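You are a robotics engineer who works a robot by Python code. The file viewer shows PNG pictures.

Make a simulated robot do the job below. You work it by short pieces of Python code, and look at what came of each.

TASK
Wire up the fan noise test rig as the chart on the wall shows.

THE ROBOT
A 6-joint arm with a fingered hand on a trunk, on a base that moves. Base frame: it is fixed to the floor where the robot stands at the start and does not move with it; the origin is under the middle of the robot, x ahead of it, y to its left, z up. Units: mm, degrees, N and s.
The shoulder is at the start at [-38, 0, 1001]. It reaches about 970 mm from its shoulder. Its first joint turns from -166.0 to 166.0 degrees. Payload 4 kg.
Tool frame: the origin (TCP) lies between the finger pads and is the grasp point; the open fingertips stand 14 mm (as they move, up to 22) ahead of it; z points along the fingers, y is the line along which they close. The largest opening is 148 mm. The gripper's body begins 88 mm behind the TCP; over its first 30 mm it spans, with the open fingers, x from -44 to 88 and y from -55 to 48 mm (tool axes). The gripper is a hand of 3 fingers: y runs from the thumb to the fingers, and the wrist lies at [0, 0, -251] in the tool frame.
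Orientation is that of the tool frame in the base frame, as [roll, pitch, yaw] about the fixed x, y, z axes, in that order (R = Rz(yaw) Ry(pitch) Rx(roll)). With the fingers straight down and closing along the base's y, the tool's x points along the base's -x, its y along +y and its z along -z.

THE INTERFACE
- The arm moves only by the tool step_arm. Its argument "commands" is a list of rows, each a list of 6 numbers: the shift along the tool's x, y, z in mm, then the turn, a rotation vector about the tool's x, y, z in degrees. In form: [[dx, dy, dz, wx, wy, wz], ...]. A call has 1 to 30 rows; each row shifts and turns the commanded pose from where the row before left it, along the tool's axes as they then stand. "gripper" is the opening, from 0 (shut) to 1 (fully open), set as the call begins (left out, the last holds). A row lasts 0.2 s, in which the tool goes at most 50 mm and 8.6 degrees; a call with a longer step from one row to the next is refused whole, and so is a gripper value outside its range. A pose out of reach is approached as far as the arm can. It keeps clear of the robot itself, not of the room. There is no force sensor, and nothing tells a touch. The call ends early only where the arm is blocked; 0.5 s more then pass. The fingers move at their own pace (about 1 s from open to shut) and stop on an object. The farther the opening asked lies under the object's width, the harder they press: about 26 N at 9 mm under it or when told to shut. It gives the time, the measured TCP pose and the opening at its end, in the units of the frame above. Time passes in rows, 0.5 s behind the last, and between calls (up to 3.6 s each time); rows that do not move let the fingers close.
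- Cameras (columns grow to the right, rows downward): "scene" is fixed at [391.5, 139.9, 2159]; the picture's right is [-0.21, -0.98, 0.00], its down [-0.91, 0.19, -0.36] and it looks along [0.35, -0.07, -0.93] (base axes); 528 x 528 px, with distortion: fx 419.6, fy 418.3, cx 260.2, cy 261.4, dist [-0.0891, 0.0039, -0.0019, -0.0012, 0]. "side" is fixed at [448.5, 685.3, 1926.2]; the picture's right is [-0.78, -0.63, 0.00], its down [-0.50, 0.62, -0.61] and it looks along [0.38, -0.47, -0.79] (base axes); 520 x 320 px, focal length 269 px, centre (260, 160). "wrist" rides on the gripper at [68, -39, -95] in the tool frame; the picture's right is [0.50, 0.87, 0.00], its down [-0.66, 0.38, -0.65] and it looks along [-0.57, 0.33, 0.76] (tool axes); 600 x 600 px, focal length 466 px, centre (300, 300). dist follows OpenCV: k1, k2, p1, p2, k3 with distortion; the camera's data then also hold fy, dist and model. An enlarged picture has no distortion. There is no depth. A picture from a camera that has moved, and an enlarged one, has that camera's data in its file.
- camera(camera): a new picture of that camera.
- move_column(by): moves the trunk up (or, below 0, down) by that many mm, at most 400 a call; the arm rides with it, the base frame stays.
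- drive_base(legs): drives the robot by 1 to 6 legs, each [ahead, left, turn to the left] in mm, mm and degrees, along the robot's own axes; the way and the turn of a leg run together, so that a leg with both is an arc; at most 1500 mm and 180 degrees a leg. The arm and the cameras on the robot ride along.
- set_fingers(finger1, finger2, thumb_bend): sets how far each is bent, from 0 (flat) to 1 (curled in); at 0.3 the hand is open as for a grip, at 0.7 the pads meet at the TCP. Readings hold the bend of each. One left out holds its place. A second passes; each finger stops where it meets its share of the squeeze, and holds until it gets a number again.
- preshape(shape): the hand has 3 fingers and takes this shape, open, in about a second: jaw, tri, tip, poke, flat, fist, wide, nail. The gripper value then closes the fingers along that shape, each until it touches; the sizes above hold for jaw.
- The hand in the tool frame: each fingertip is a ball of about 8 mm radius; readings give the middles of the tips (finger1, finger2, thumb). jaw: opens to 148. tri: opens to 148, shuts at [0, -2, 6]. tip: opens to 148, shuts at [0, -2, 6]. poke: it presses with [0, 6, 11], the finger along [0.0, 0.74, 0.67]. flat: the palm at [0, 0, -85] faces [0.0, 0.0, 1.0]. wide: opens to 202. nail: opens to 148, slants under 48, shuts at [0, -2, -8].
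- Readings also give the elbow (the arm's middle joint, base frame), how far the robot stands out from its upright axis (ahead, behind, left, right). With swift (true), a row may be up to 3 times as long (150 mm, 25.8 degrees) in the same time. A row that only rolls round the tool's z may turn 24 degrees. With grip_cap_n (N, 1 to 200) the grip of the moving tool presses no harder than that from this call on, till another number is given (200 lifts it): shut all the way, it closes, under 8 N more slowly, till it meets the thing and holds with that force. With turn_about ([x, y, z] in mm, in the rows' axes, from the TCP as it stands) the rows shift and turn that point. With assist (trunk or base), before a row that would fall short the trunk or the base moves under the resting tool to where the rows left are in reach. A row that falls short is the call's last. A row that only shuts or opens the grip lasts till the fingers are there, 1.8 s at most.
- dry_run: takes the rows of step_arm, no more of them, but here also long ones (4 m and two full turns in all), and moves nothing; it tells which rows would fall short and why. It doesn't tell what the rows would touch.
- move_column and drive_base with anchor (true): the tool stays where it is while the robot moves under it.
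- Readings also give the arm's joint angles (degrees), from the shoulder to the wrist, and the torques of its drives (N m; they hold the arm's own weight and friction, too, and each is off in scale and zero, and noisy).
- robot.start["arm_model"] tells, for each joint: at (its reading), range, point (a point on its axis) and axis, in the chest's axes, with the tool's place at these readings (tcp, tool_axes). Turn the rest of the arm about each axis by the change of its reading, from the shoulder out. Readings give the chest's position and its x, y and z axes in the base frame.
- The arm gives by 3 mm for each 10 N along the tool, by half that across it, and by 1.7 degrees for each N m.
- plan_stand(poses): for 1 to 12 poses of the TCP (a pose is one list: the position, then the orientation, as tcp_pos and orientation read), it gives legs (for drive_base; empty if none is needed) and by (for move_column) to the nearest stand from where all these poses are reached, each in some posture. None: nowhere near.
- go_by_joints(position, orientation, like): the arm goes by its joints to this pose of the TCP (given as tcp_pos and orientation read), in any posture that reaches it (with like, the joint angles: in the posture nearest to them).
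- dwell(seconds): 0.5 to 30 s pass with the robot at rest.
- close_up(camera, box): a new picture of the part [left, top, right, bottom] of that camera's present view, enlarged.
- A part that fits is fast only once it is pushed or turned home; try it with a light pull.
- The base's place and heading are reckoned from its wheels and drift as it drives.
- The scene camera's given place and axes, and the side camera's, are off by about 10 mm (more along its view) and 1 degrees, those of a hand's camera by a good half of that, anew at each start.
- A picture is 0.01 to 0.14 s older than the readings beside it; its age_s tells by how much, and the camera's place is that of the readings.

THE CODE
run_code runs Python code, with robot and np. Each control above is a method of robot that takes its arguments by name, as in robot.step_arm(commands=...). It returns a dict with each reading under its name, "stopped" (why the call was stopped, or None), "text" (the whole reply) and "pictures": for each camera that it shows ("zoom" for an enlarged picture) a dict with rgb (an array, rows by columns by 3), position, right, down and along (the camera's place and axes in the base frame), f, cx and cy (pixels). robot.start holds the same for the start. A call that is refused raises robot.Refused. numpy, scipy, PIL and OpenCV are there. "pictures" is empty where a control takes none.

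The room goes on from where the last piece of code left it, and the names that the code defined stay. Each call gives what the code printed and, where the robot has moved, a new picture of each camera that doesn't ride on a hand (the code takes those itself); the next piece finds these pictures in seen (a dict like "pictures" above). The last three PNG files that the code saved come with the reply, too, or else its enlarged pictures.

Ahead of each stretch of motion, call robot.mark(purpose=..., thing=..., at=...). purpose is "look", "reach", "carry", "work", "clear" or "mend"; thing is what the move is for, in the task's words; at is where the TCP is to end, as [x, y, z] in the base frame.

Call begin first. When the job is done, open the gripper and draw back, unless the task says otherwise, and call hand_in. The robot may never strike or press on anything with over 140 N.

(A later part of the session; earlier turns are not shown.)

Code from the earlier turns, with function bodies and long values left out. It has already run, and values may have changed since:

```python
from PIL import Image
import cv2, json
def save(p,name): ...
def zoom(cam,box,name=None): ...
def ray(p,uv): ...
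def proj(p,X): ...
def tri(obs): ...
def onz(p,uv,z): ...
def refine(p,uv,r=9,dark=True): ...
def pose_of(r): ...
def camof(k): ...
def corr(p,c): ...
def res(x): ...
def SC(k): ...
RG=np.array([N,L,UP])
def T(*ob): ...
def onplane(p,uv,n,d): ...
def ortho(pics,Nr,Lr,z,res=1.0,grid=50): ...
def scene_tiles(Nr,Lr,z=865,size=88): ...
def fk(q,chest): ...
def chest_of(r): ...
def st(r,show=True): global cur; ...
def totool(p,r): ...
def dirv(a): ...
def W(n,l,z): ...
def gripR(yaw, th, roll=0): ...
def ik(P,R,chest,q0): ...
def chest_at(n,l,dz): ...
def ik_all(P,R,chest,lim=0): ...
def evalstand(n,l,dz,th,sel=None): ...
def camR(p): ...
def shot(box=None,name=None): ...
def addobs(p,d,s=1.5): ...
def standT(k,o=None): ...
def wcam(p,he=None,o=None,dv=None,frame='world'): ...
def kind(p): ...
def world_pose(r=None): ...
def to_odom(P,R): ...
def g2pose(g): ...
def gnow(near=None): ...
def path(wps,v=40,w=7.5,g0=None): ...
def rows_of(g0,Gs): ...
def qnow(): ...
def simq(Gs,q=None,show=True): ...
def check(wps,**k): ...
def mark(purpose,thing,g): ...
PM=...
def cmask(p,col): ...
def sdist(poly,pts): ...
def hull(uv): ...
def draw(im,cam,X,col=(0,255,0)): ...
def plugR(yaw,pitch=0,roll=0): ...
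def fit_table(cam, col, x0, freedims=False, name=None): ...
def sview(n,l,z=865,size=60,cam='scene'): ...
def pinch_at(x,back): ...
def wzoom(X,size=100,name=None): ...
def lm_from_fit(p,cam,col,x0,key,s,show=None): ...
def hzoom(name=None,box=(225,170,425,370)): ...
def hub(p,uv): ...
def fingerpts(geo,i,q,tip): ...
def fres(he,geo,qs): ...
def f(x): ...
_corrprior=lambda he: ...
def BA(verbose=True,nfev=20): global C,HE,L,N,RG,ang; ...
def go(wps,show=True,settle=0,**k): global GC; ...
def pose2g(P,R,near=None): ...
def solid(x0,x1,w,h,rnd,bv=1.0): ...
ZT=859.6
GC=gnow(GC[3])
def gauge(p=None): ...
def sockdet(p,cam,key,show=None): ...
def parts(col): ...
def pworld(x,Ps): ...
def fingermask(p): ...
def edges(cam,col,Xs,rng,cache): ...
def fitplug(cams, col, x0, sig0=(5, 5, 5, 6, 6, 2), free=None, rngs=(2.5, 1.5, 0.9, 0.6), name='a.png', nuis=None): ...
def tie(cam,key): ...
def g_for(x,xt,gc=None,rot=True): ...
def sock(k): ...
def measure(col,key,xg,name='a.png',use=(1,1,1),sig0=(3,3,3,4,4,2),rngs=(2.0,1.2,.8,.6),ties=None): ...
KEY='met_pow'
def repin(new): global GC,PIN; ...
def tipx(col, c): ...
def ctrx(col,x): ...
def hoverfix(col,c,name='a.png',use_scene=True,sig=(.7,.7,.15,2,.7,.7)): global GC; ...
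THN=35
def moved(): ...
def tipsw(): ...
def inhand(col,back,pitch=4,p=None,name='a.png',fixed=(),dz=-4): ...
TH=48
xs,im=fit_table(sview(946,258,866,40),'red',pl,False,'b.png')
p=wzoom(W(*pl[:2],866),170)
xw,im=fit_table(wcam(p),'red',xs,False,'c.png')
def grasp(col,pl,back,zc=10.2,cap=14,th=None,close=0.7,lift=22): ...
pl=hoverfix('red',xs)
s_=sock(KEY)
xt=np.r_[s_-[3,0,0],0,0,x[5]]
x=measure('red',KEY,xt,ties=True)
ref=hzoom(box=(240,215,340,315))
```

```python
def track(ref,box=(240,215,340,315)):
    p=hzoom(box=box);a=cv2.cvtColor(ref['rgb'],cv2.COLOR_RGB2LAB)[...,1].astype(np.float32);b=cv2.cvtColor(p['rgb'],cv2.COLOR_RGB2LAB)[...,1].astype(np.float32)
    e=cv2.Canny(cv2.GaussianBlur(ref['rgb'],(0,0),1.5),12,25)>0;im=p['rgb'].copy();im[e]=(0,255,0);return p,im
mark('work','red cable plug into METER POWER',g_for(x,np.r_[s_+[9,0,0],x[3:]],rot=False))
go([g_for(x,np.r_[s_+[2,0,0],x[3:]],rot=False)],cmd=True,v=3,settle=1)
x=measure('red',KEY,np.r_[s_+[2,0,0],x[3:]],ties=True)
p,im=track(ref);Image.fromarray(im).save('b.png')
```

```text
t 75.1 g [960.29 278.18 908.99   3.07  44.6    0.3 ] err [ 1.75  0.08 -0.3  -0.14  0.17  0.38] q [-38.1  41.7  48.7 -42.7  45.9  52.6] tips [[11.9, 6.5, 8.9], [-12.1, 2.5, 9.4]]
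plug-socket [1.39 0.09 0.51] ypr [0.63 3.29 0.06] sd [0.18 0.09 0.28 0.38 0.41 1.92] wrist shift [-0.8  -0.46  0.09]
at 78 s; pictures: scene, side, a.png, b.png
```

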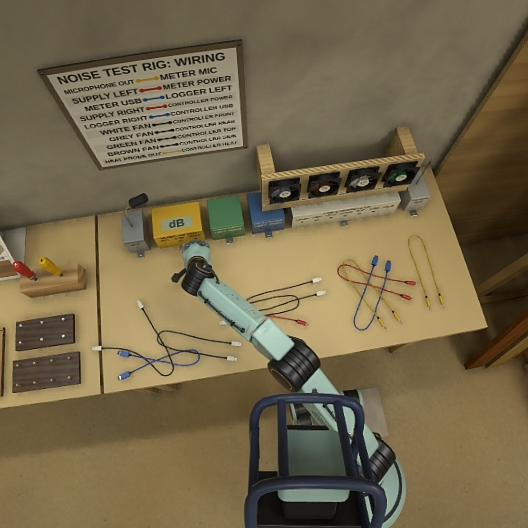

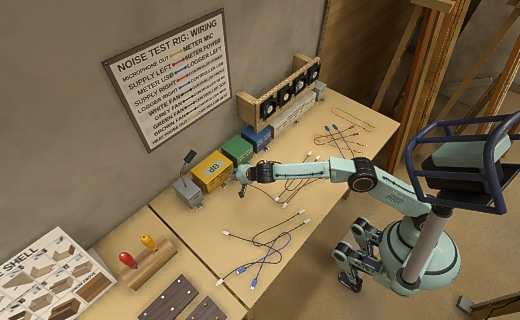

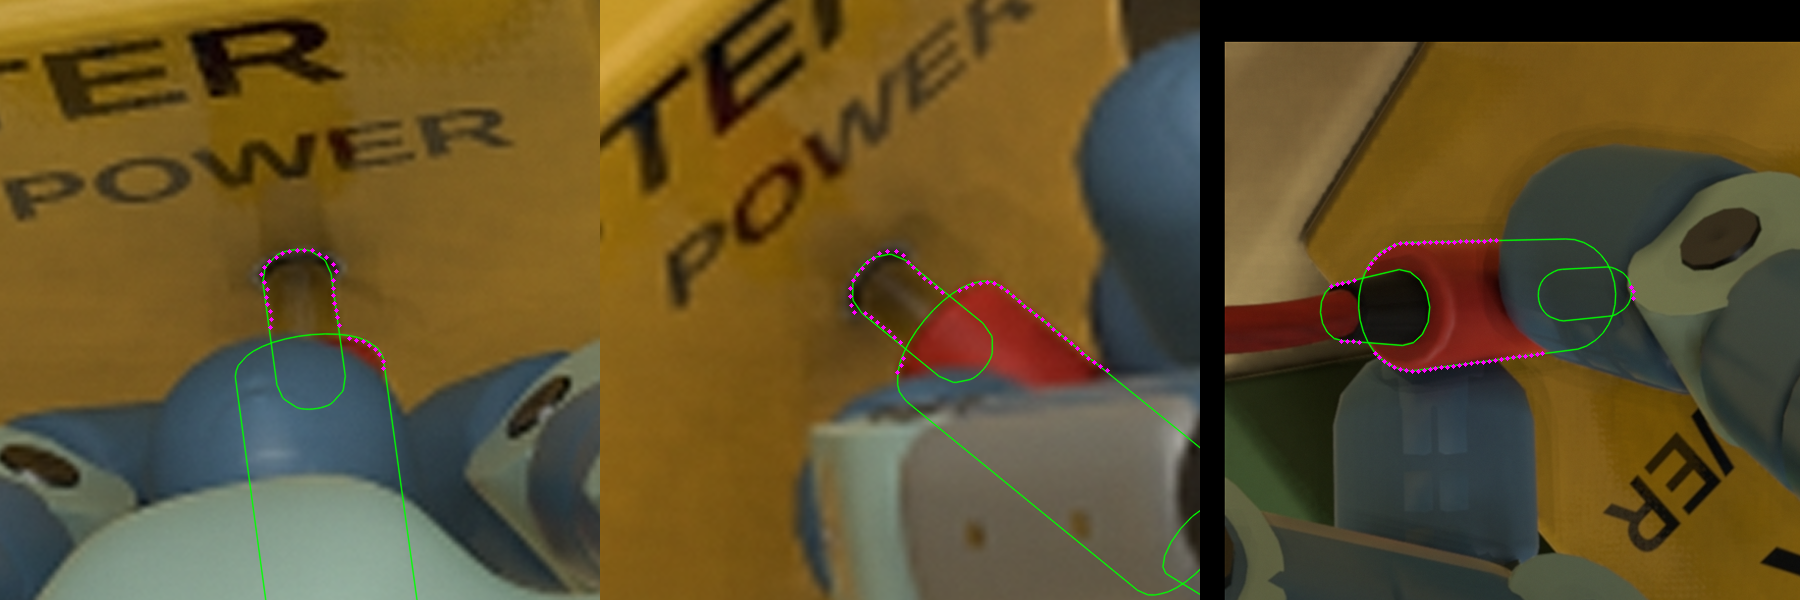

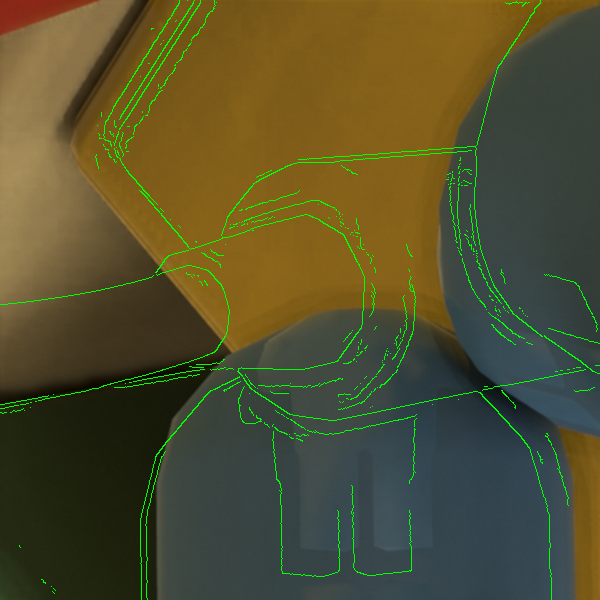

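```python
shot(name='c.png')
def drawbox(im,cam,n0,n1,l0,l1,z0,z1,bv=2):
    X=solid(n0,n1,l1-l0,z1-z0,False,bv)+[0,(l0+l1)/2,(z0+z1)/2];draw(im,cam,X@RG)
    for a,b in [((n0,l0,z1),(n0,l1,z1)),((n0,l0,z1),(n1,l0,z1)),((n0,l1,z1),(n1,l1,z1))]:
        uv=proj(cam,np.array([a,b])@RG);cv2.line(im,*[tuple(((u-.5)*16).round().astype(int).tolist()) for u in uv],(255,0,255),1,cv2.LINE_AA,4)
for k in ('b_mic','b_met','b_sup','b_log','b_con','b_heat'): print(k,sock(k))
NF=sock('met_pow')[0]
BOX={'mic':(sock('b_mic')[1],70),'met':(sock('b_met')[1],160),'sup':(sock('b_sup')[1],110),'log':(sock('b_log')[1],110),'con':(sock('b_con')[1],365),'heat':(sock('b_heat')[1],70)}
ims=[]
for k in ('s1','s2','s3','s4'):
    cam=SC(k);im=cam['rgb'].copy()
    for c,wd in BOX.values(): drawbox(im,cam,NF,NF+100,c-wd/2,c+wd/2,ZT,ZT+90)
    ims.append(im)
Image.fromarray(np.vstack([np.hstack(ims[:2]),np.hstack(ims[2:])])).save('a.png')
ims=[]
for k in ('d1','d2','d3'):
    cam=SC(k);im=cam['rgb'].copy()
    for c,wd in BOX.values(): drawbox(im,cam,NF,NF+100,c-wd/2,c+wd/2,ZT,ZT+90)
    ims.append(im)
Image.fromarray(np.vstack(ims)).save('b.png')
```

```text
b_mic [972.85 473.04 862.79]
b_met [973.14 328.88 862.76]
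b_sup [972.87 168.79 862.72]
b_log [972.77  34.41 862.73]
b_con [ 973.3  -228.67  862.74]
b_heat [ 973.19 -482.61  862.73]
at 78 s; pictures: c.png, a.png, b.png
```

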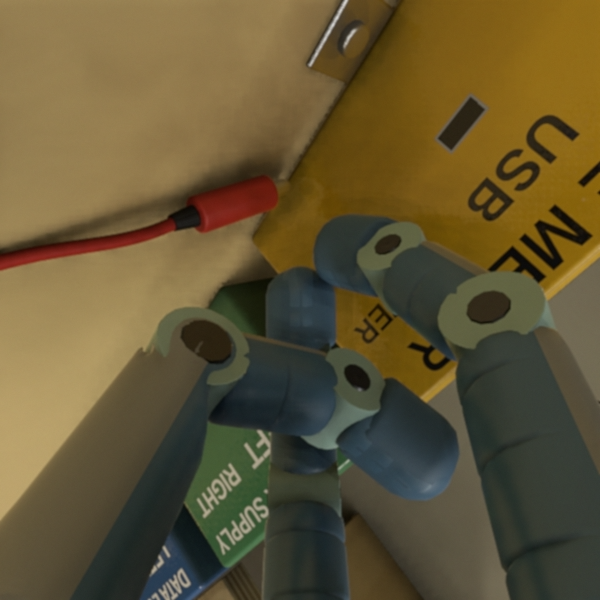

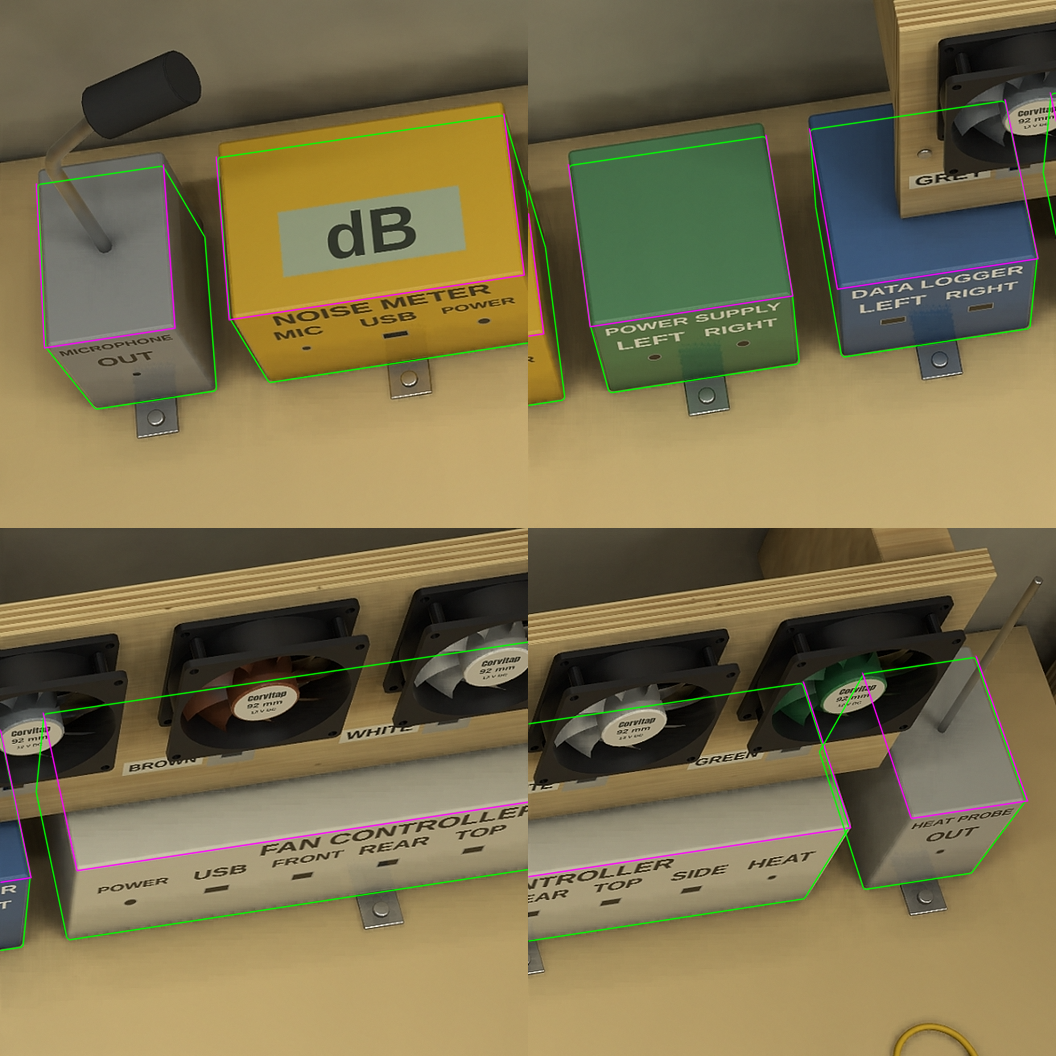

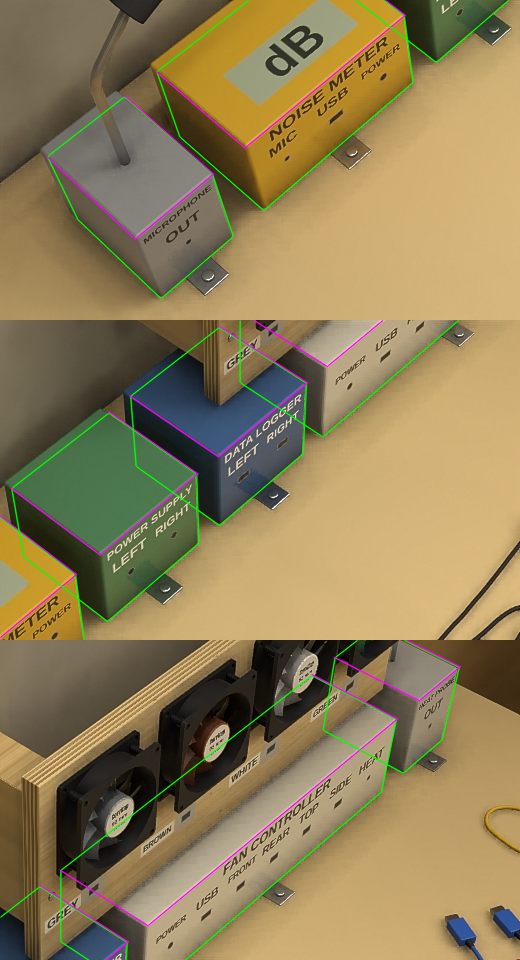

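```python
BOX['con']=(BOX['con'][0],360);ZTOP=ZT+90
p=wzoom(W(960,270,866),150);xw,im=fit_table(wcam(p),'red',(962,270,15),False,'c.png');print(xw)
pl=xw;TH=48
mark('mend','red cable plug',(*pinch_at(pl,7),ZT+10,pl[2],TH))
go([(*pinch_at(pl,18),ZT+28,pl[2],TH)],cmd=True,v=15,w=6)
r=st(robot.set_fingers(finger1=0.625,finger2=0.625))
pl=hoverfix('red',pl,sig=(2,2,.15,3,.7,.7))
```

```text
[960.18 271.74  21.22]
t 79.9 g [945.09 265.88 886.88  21.07  48.1    0.1 ] err [ 1.69  0.65 -0.72 -0.16  0.1   0.1 ] q [-32.7  32.4  70.7 -37.3  21.2  37.2] tips [[9.5, 6.2, 7.8], [-7.9, 1.2, 8.1]]
t 81.2 stop None tcp [954.0, 209.6, 885.3] [132.0, 0.0, 107.9] w 36.5 bend [0.62, 0.63, 1.0] 
  tips [[19.2, 11.6, 6.1], [-19.2, 11.4, 6.4], [-1.0, 28.9, -38.5]] 
  q [-32.7, 32.4, 0.0, 70.7, -37.2, 21.3, 37.2]
plug [958.51 271.6   21.23] 5.968399317083822 [0.32 0.06] shift [-1.2  -1.02 -0.26] true-cmd [ 0.4  -0.38 -1.   -0.26  0.   -0.  ]
at 81 s; pictures: scene, side, c.png, a.png
```

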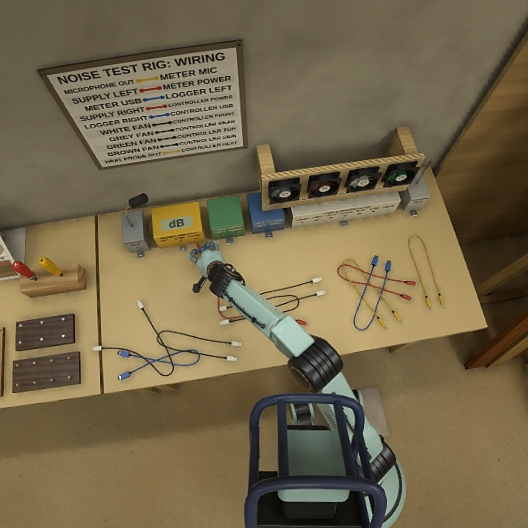

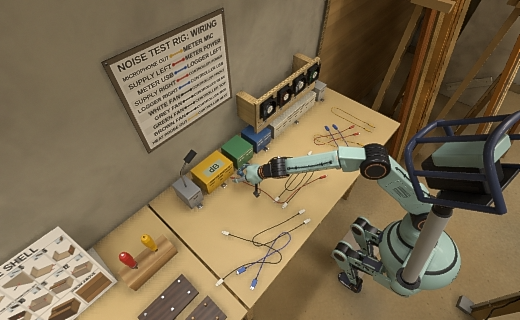

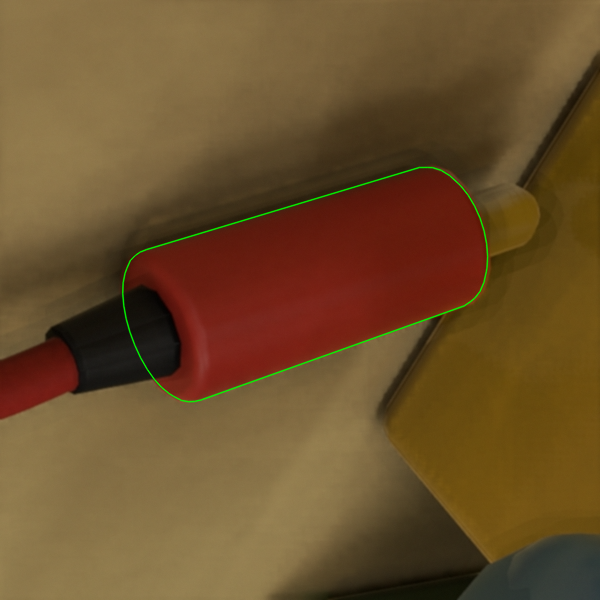

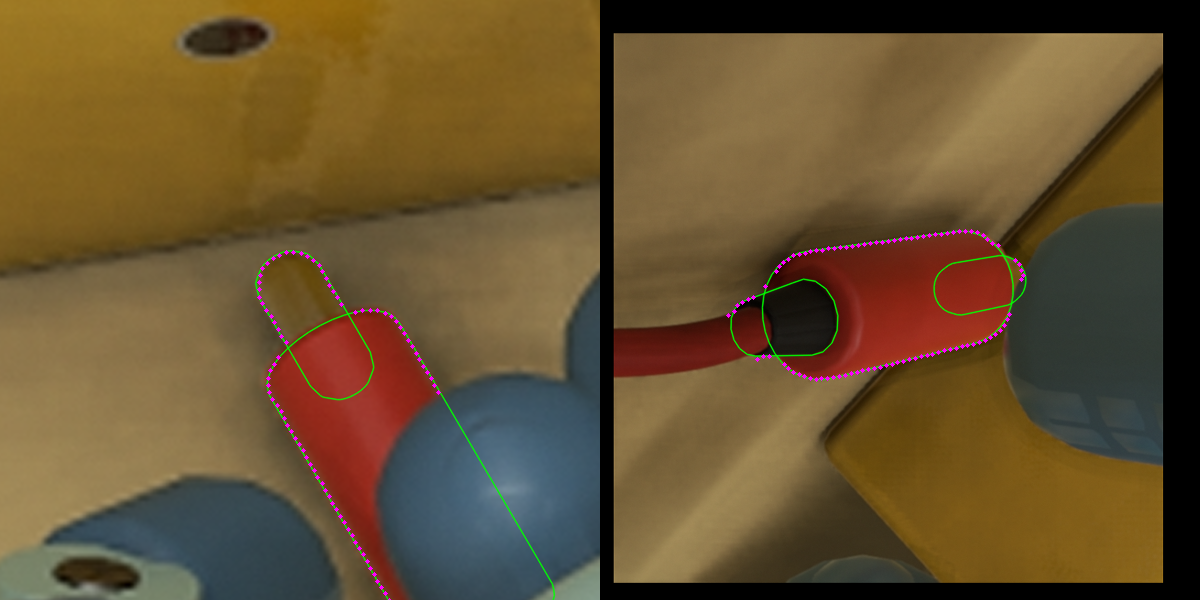

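```python
grasp('red',pl,8.0,zc=10.0,cap=9)
LE=BOX['met'][0]-80
mark('carry','red cable plug',(NF+3,LE-4,ZTOP+20,0,TH,20))
wp=[(GC[0]-3,GC[1]-1,ZT+24,GC[3],TH),(940,258,925,12,TH,5),(955,LE-4,ZTOP+26,3,TH-1,16),(NF+3,LE-4,ZTOP+22,0,TH-2,20)]
go(wp,cmd=True,v=22,w=6,settle=1)
def snap(xg,scene=True,side=True):
    cams=([sview(*xg[:3],44)] if scene else [])+([sview(*xg[:3],40,'side')] if side else [])
    return cams+[wcam(hzoom())]
def guess(col,back,off=5,pitch=None):
    m=PM[col];g=gnow(GC[3]);mid=tipsw().mean(0);R=RG@plugR(g[3],g[4]-TH+3 if pitch is None else pitch,g[5])
    return np.r_[mid-R[:,2]*off+R[:,0]*(m['b'][0]/2+back+m['t'][0]),g[3],g[4]-TH+3 if pitch is None else pitch,g[5]]
def fitheld(col,cams,xg,name='a.png',sig0=(3,3,3,3,5,2),rngs=(3,1.8,1.0,.6)):
    m=PM[col];x,sdv,nn=fitplug(cams,col,xg,sig0=sig0,nuis=[0]*(len(cams)-1)+[1.0],name=name,rngs=rngs)
    tw=tipsw()+RG@nn[-1];Rp=RG@plugR(*x[3:]);loc=(tw-x[:3])@Rp+[m['b'][0]+m['t'][0],0,0]
    print('tip',x[:3],'ypr',x[3:],'sd',sdv[:3],'shift',RG@nn[-1],'\n fingers in plug frame (from rear, left, up)',loc[0],loc[1]);return x
xg=guess('red',6);cams=snap(xg-[8,0,0,0,0,0]);x=fitheld('red',cams,xg)
```

```text
t 82.3 g [953.26 268.61 869.88  20.97  48.1   -0.1 ] err [ 2.21 -0.1   0.28 -0.26  0.1  -0.1 ] q [-32.4  34.9  68.8 -37.7  20.7  37.7] tips [[19.2, 11.6, 6.1], [-19.2, 11.4, 6.4]]
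closed [0.66, 0.66, 1.0] [[12.2, 6.9, 8.4], [-12.1, 6.7, 6.7]] [ 2.31 -0.1   1.59 -0.26  0.2   0.1 ]
t 85.9 g [987.33 245.02 972.88  -0.13  46.2   20.2 ] err [-0.09  0.14  1.28 -0.13  0.2   0.2 ] q [-31.1  34.5  52.7 -24.7  34.   50.5] tips [[13.4, 5.2, 8.3], [-10.1, 5.0, 7.8]]
tip [1015.88  247.64  964.97] ypr [-1.78 -1.38 20.32] sd [0.17 0.08 0.25] shift [-0.13  0.14 -0.4 ] 
 fingers in plug frame (from rear, left, up) [ 7.98 12.59  4.29] [  8.31 -10.91   4.54]
at 86 s; pictures: scene, side, a.png
```

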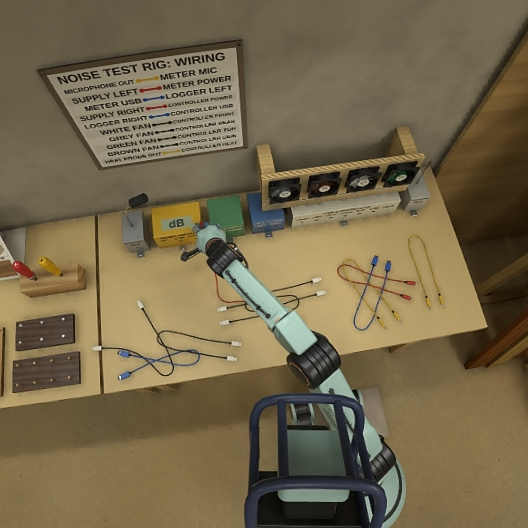

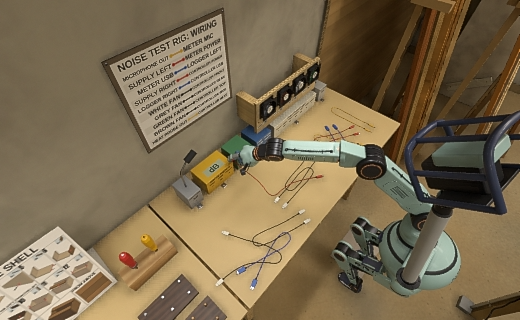

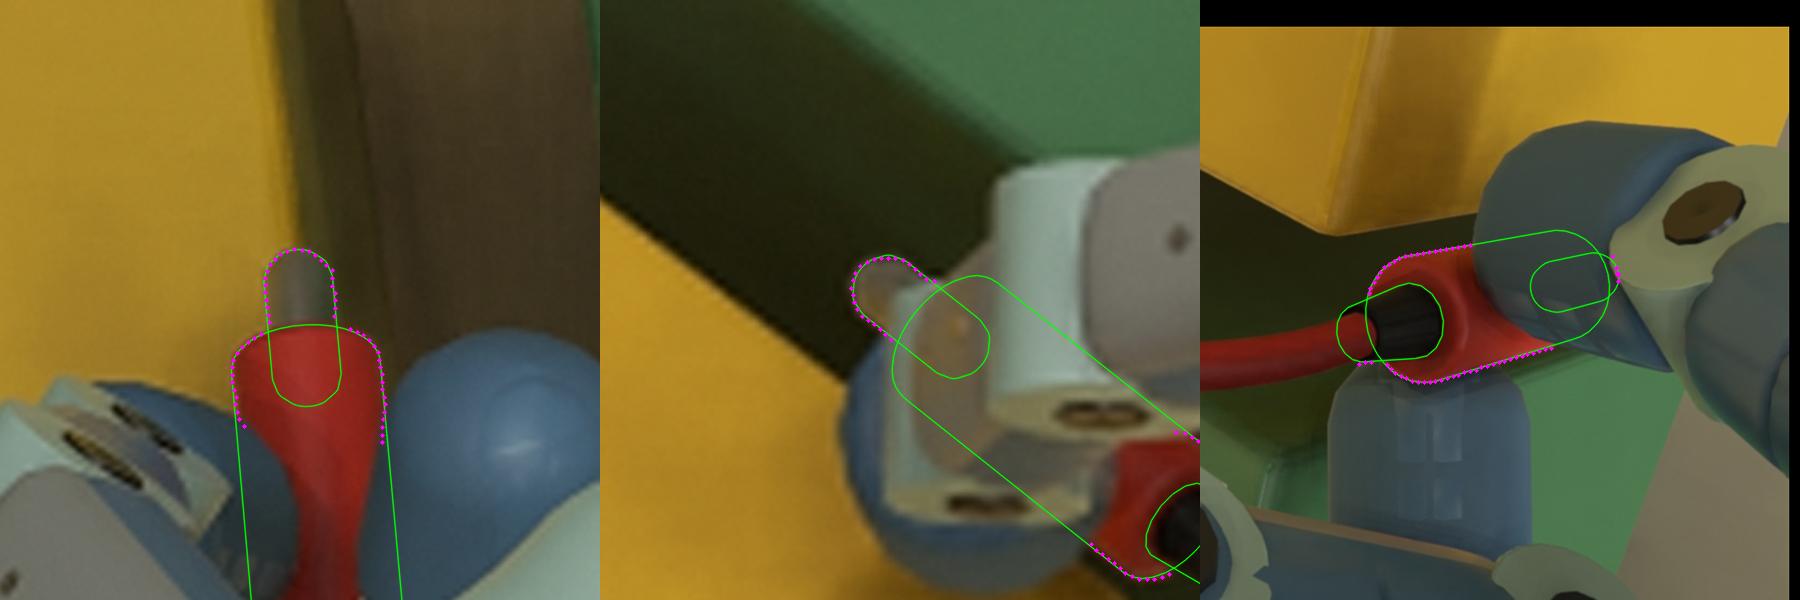

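```python
mark('work','red cable plug, seated deeper in the pinch',GC)
rho=20;dn=np.array([0,np.sin(np.radians(rho)),-np.cos(np.radians(rho))])
xt=np.array([NF+4+29,LE-0.9,ZTOP+5.6,0,0,x[5]]);g1=g_for(x,xt);print(g1)
go([g1],cmd=True,v=6)
go([g1+np.r_[dn*6,0,0,0]],cmd=True,v=2,settle=1,grip_cap_n=4)
print(cur['bend'],cur['joint torques'])
cams=snap(xt-[8,0,0,0,0,0]);x=fitheld('red',cams,xt)
```

```text
[988.91 244.33 961.14   2.28  47.46  19.95]
t 87.7 g [990.93 245.13 962.8    2.27  47.6   19.9 ] err [ 2.02  0.8   1.66 -0.02  0.14 -0.05] q [-30.5  34.1  55.8 -24.6  29.9  49. ] tips [[13.4, 5.2, 8.3], [-10.1, 5.0, 7.8]]
t 89.2 g [989.82 247.17 960.32   2.27  47.7   20.  ] err [ 0.91  0.79  4.81 -0.02  0.24  0.05] q [-30.5  34.3  56.1 -25.2  29.2  49.6] tips [[13.7, 6.1, 9.3], [-9.3, 6.1, 8.3]]
[0.65, 0.67, 0.99] [0.15, -20.41, 0.42, -6.03, -0.08, -0.18, 0.05]
tip [1018.1   249.14  955.67] ypr [ 0.75 -0.2  20.99] sd [0.17 0.09 0.27] shift [-1.18 -1.15 -0.89] 
 fingers in plug frame (from rear, left, up) [ 8.71 12.43  0.89] [  8.57 -10.56   1.96]
at 89 s; pictures: scene, side, a.png
```

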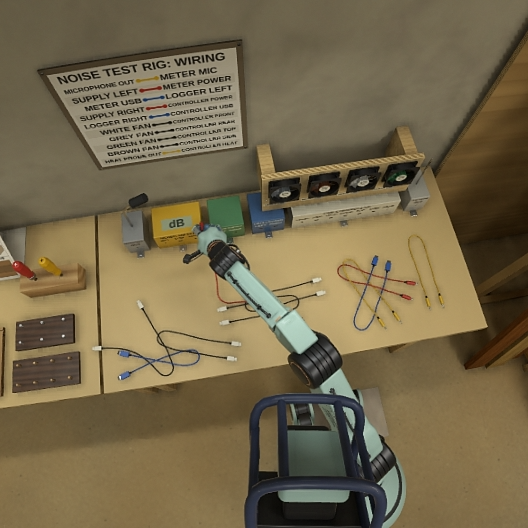

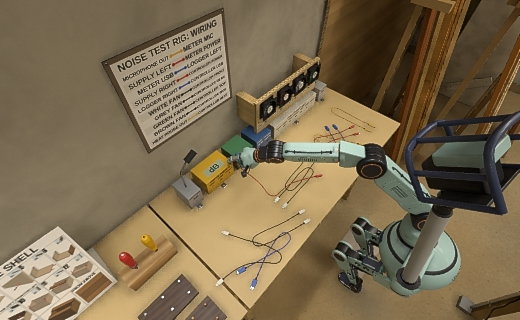

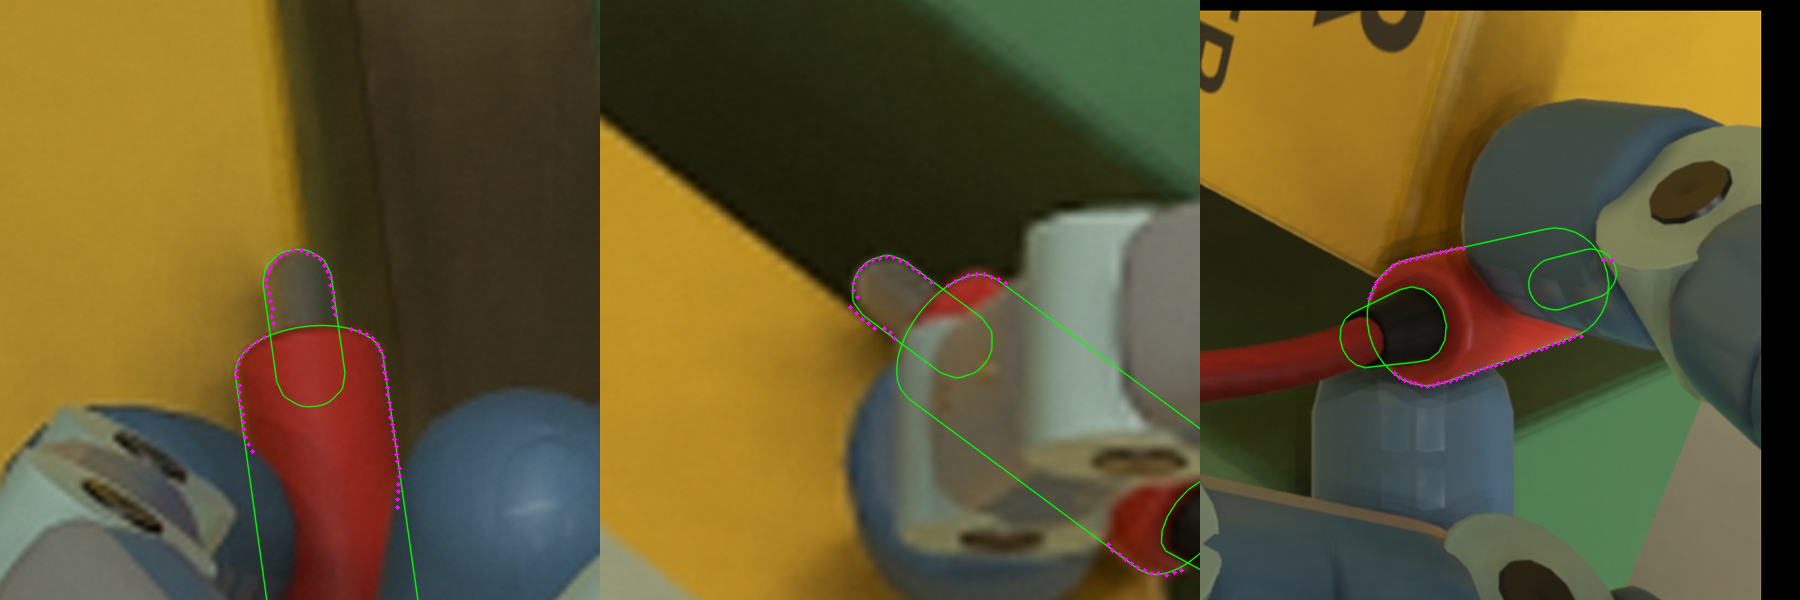

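```python
go([GC-np.r_[dn*3,0,0,0]],cmd=True,grip_cap_n=20)
r=st(robot.set_fingers(finger1=0.72,finger2=0.72))
mark('carry','red cable plug',(925,278,905,0,47))
wp=[GC+[-6,-2,10,0,0,0],(945,258,955,1.5,47.5,12),(924,278,905,1.5,47.5,0)]
go(wp,cmd=True,v=20,w=6,settle=1)
xg=guess('red',5.5,1.5,0);cams=snap(xg-[8,0,0,0,0,0]);x=fitheld('red',cams,xg)
```

```text
t 90.0 g [989.69 245.76 959.33   2.27  47.8   19.9 ] err [ 0.78  0.4   1.01 -0.02  0.34 -0.05] q [-30.5  34.1  56.2 -25.   29.4  49.4] tips [[13.7, 6.1, 9.3], [-11.0, 6.5, 8.0]]
t 90.9 stop None tcp [997.3, 190.5, 958.2] [132.2, -19.9, 89.2] w 39.7 bend [0.66, 0.68, 1.0] 
  tips [[11.1, 5.5, 8.4], [-10.5, 4.3, 6.3], [0.0, 28.0, -39.6]] 
  q [-30.5, 34.1, 0.0, 56.2, -25.0, 29.4, 49.4]
t 92.9 g [927.47 278.34 904.48   1.37  47.5    0.3 ] err [ 3.47  0.34 -0.52 -0.13  0.    0.3 ] q [-40.8  35.7  63.  -55.3  42.1  68.6] tips [[11.1, 5.5, 8.4], [-9.8, 3.3, 7.3]]
tip [952.36 277.49 899.03] ypr [-2.75 -1.33 -0.07] sd [0.15 0.08 0.22] shift [-1.42 -0.74  0.65] 
 fingers in plug frame (from rear, left, up) [10.37  9.95  2.46] [  9.6  -11.05   1.42]
at 93 s; pictures: scene, side, a.png
```

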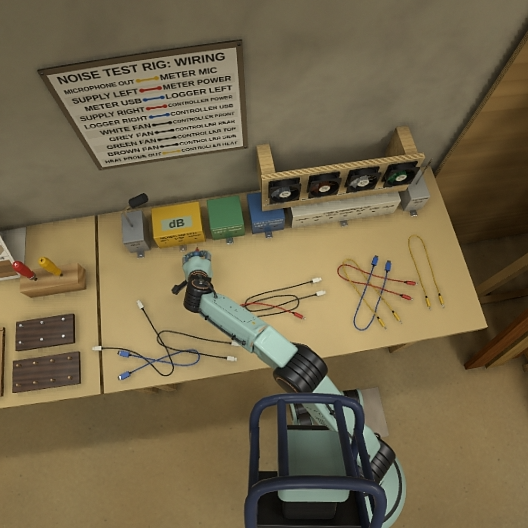

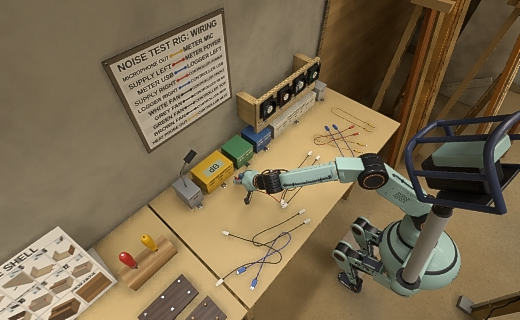

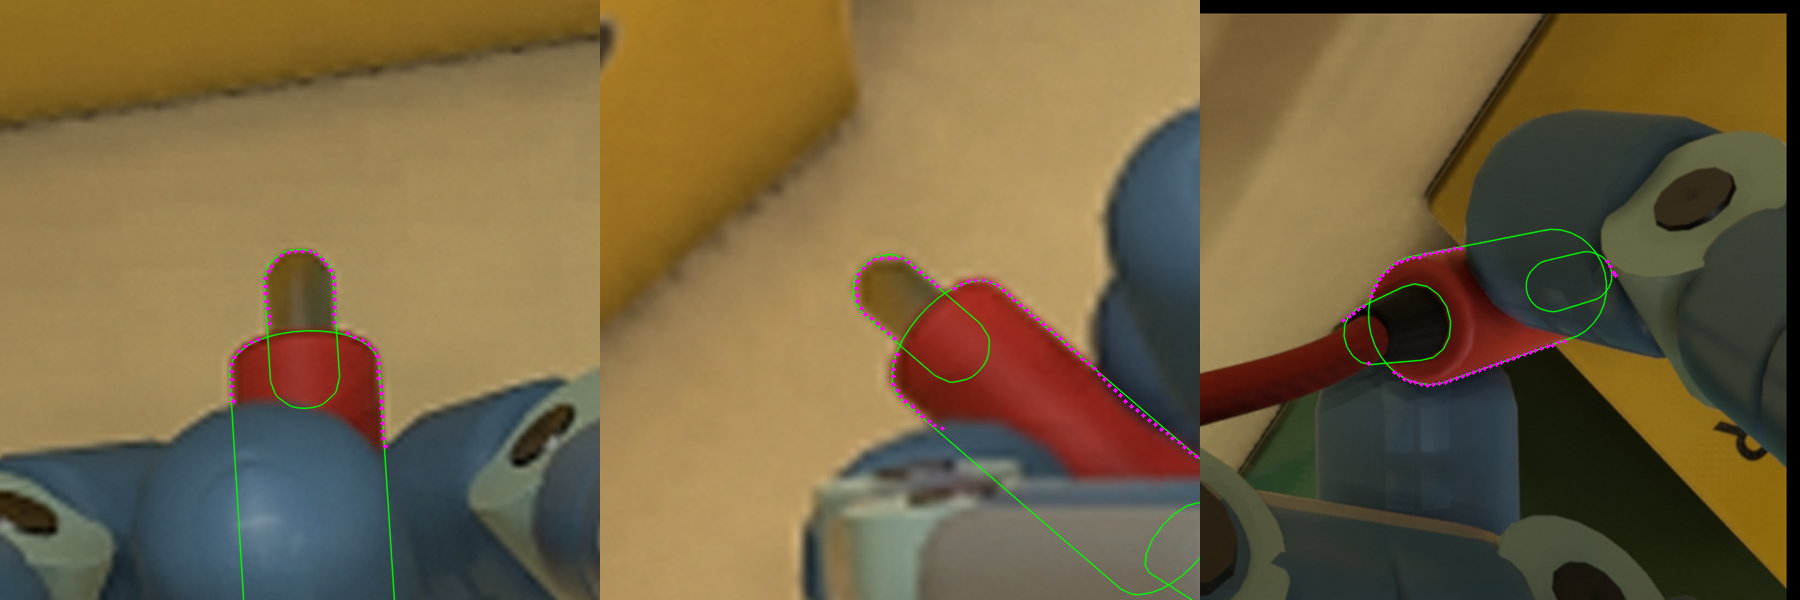

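```python
x=measure('red',KEY,x,name=None)
s_=sock(KEY);xt=np.r_[s_-[4,0,0],0,0,x[5]]
go([g_for(x,xt-[12,0,0,0,0,0]),g_for(x,xt)],cmd=True,v=12,settle=1)
ref=hzoom(box=(240,200,400,360))
x=measure('red',KEY,xt,ties=True)
```

```text
scene tie [0.29 0.21] 15.0
side tie [0.36 0.29] 16.2
plug-socket [-31.68  -1.    -0.75] ypr [-2.95 -1.43 -0.1 ] sd [0.15 0.08 0.22 0.35 0.39 1.89] wrist shift [-0.99 -0.43  0.6 ]
t 95.8 g [953.31 277.45 905.64   4.47  49.1   -0.2 ] err [ 1.75 -0.07  0.61  0.02  0.18 -0.09] q [-38.6  38.1  58.9 -53.4  38.8  62.9] tips [[11.1, 5.5, 8.4], [-9.8, 3.3, 7.3]]
plug-socket [-4.63 -0.53  0.69] ypr [0.49 1.73 0.08] sd [0.16 0.09 0.22 0.33 0.36 1.91] wrist shift [-0.79 -0.07 -0.24]
at 97 s; pictures: scene, side, a.png
```

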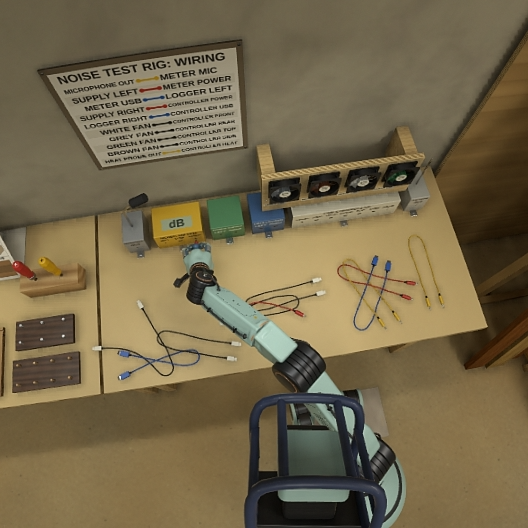

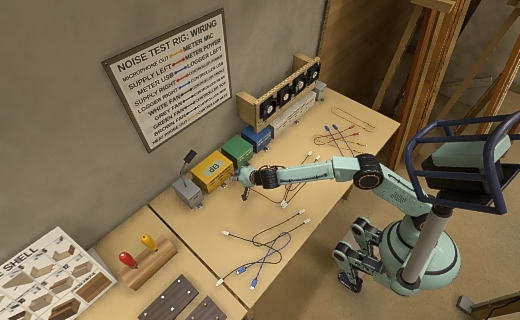

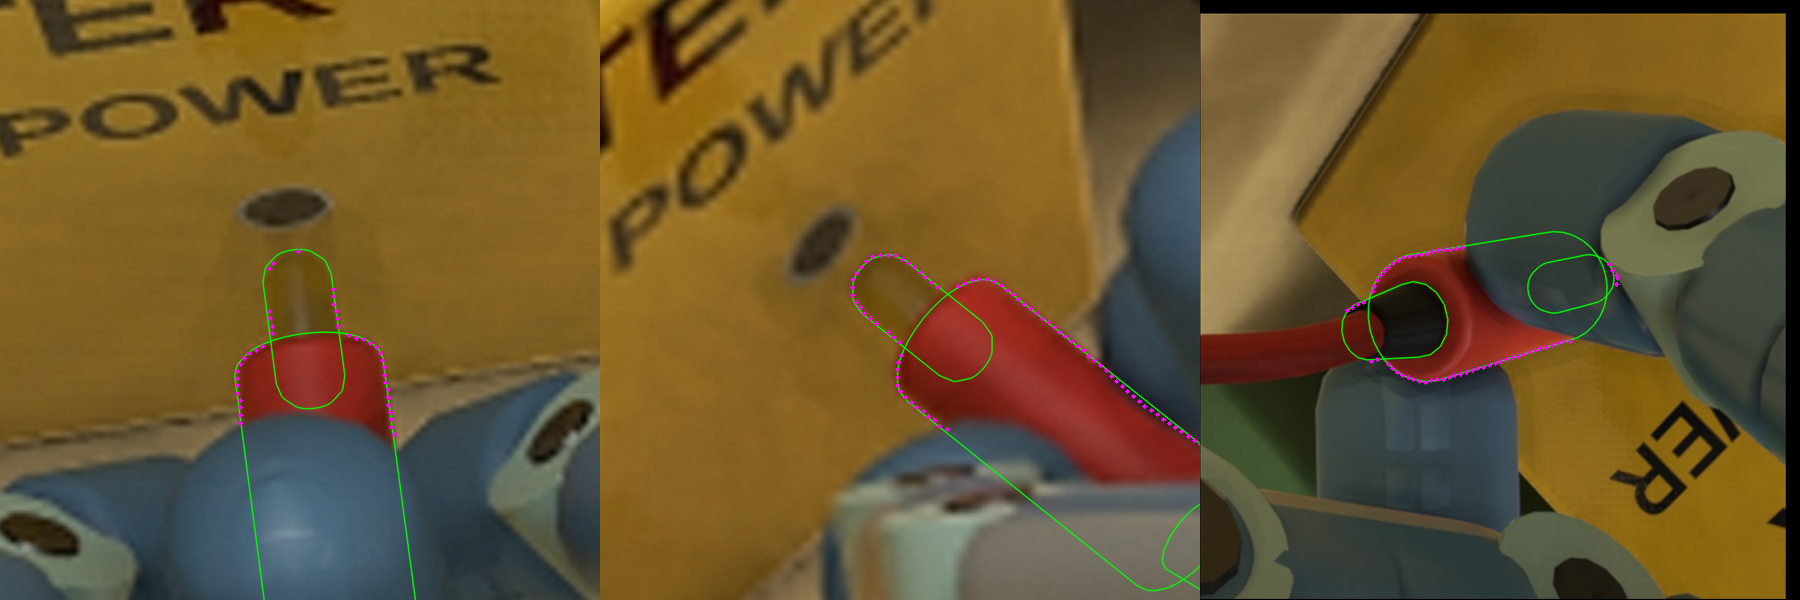

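```python
mark('work','red cable plug into METER POWER',g_for(x,np.r_[s_+[9,0,0],x[3:]],rot=False))
go([g_for(x,np.r_[s_+[-1.5,0,0],x[3:]],rot=False),g_for(x,np.r_[s_+[3,0,0],x[3:]],rot=False)],cmd=True,v=3,settle=1)
p,im=track(ref,(240,200,400,360));Image.fromarray(im).save('b.png')
x=measure('red',KEY,np.r_[s_+[3,0,0],x[3:]],ties=True)
```

```text
t 97.8 g [960.71 277.64 904.64   4.47  49.1   -0.2 ] err [ 1.52 -0.4   0.3   0.02  0.18 -0.09] q [-38.3  39.3  56.5 -52.1  39.2  61.1] tips [[12.4, 4.0, 8.6], [-10.0, 2.8, 6.2]]
plug-socket [1.57 0.1  0.28] ypr [0.69 1.93 0.08] sd [0.16 0.09 0.24 0.33 0.36 1.92] wrist shift [-0.73  0.16  0.56]
at 98 s; pictures: scene, side, b.png, a.png
```

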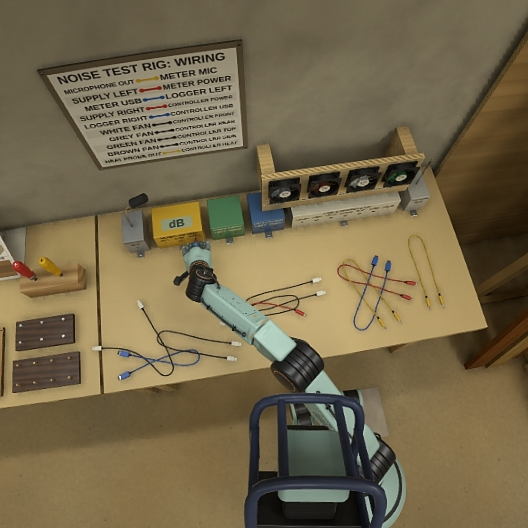

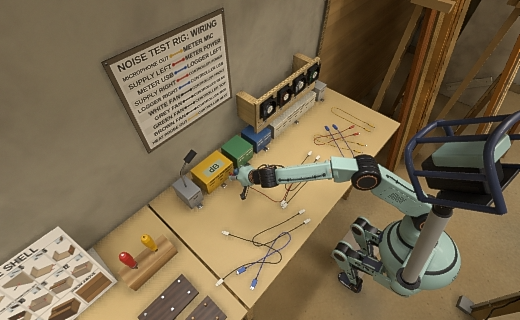

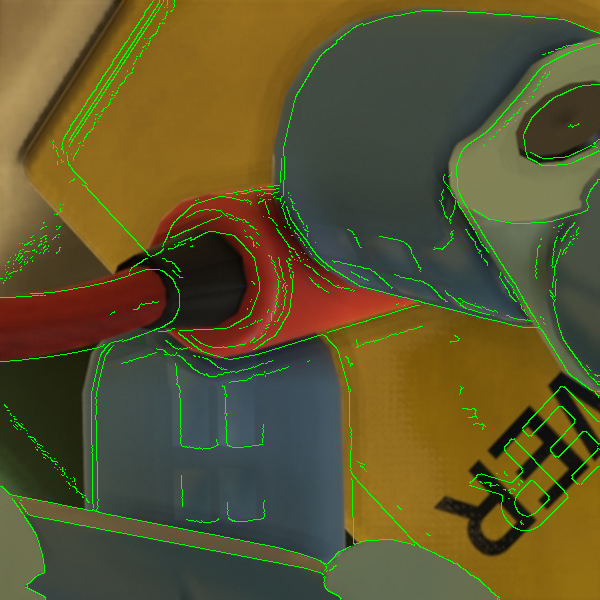

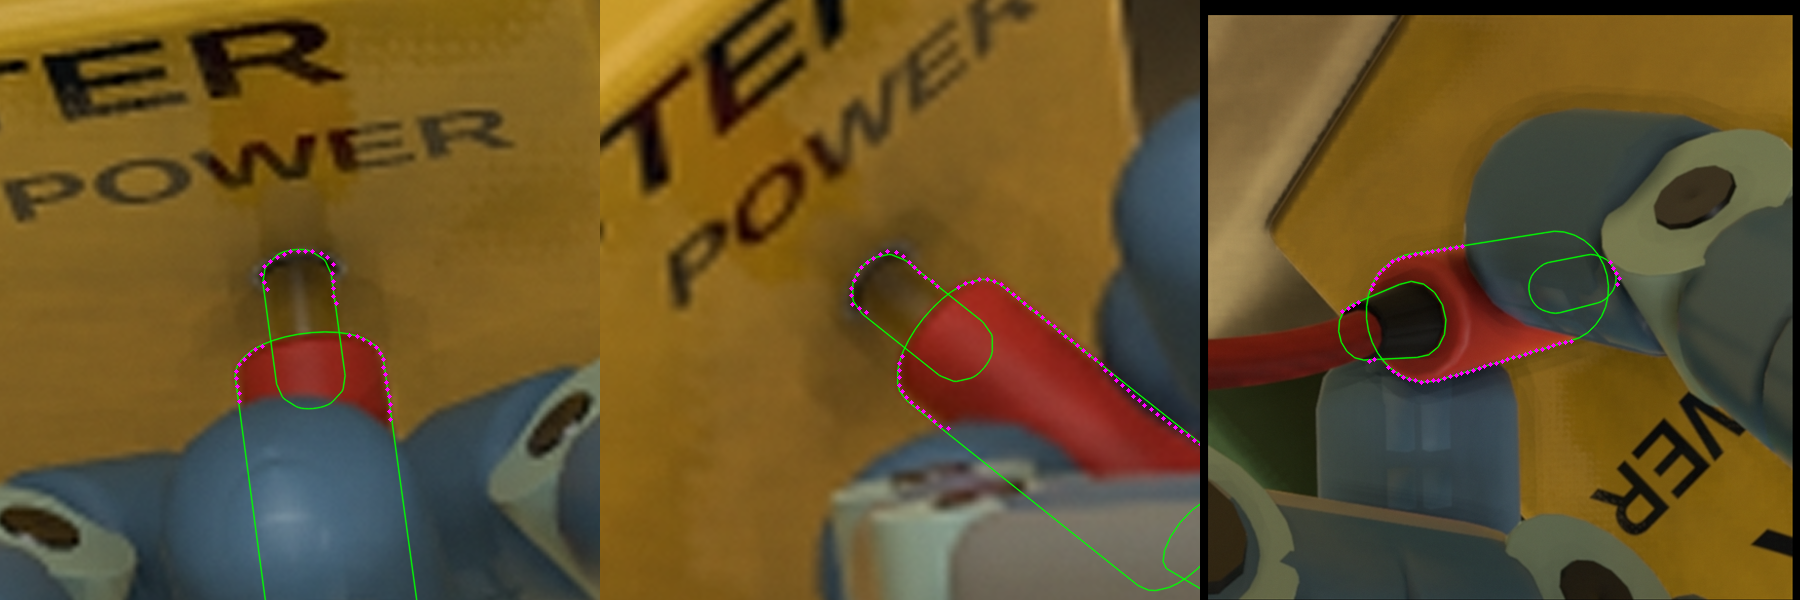

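```python
go([GC+[3,0,.3,0,0,0]],cmd=True,v=2,settle=1);print(cur['joint torques'])
p,im=track(ref,(240,200,400,360));Image.fromarray(im).save('b.png')
x=measure('red',KEY,np.r_[s_+[3,0,0],x[3:]],ties=True,rngs=(3,1.8,1,.6))
```

```text
t 99.2 g [962.79 278.05 906.34   4.47  49.1   -0.1 ] err [0.6  0.01 1.7  0.02 0.18 0.01] q [-38.   39.7  55.6 -51.4  39.3  60.3] tips [[10.9, 3.1, 7.3], [-10.0, 2.8, 6.2]]
[-0.08, -24.65, 0.61, -8.34, -0.82, -0.74, 0.11]
plug-socket [2.54 0.04 0.42] ypr [0.96 2.66 0.25] sd [0.17 0.09 0.23 0.35 0.36 1.89] wrist shift [-0.72 -0.36 -0.72]
at 99 s; pictures: scene, side, b.png, a.png
```

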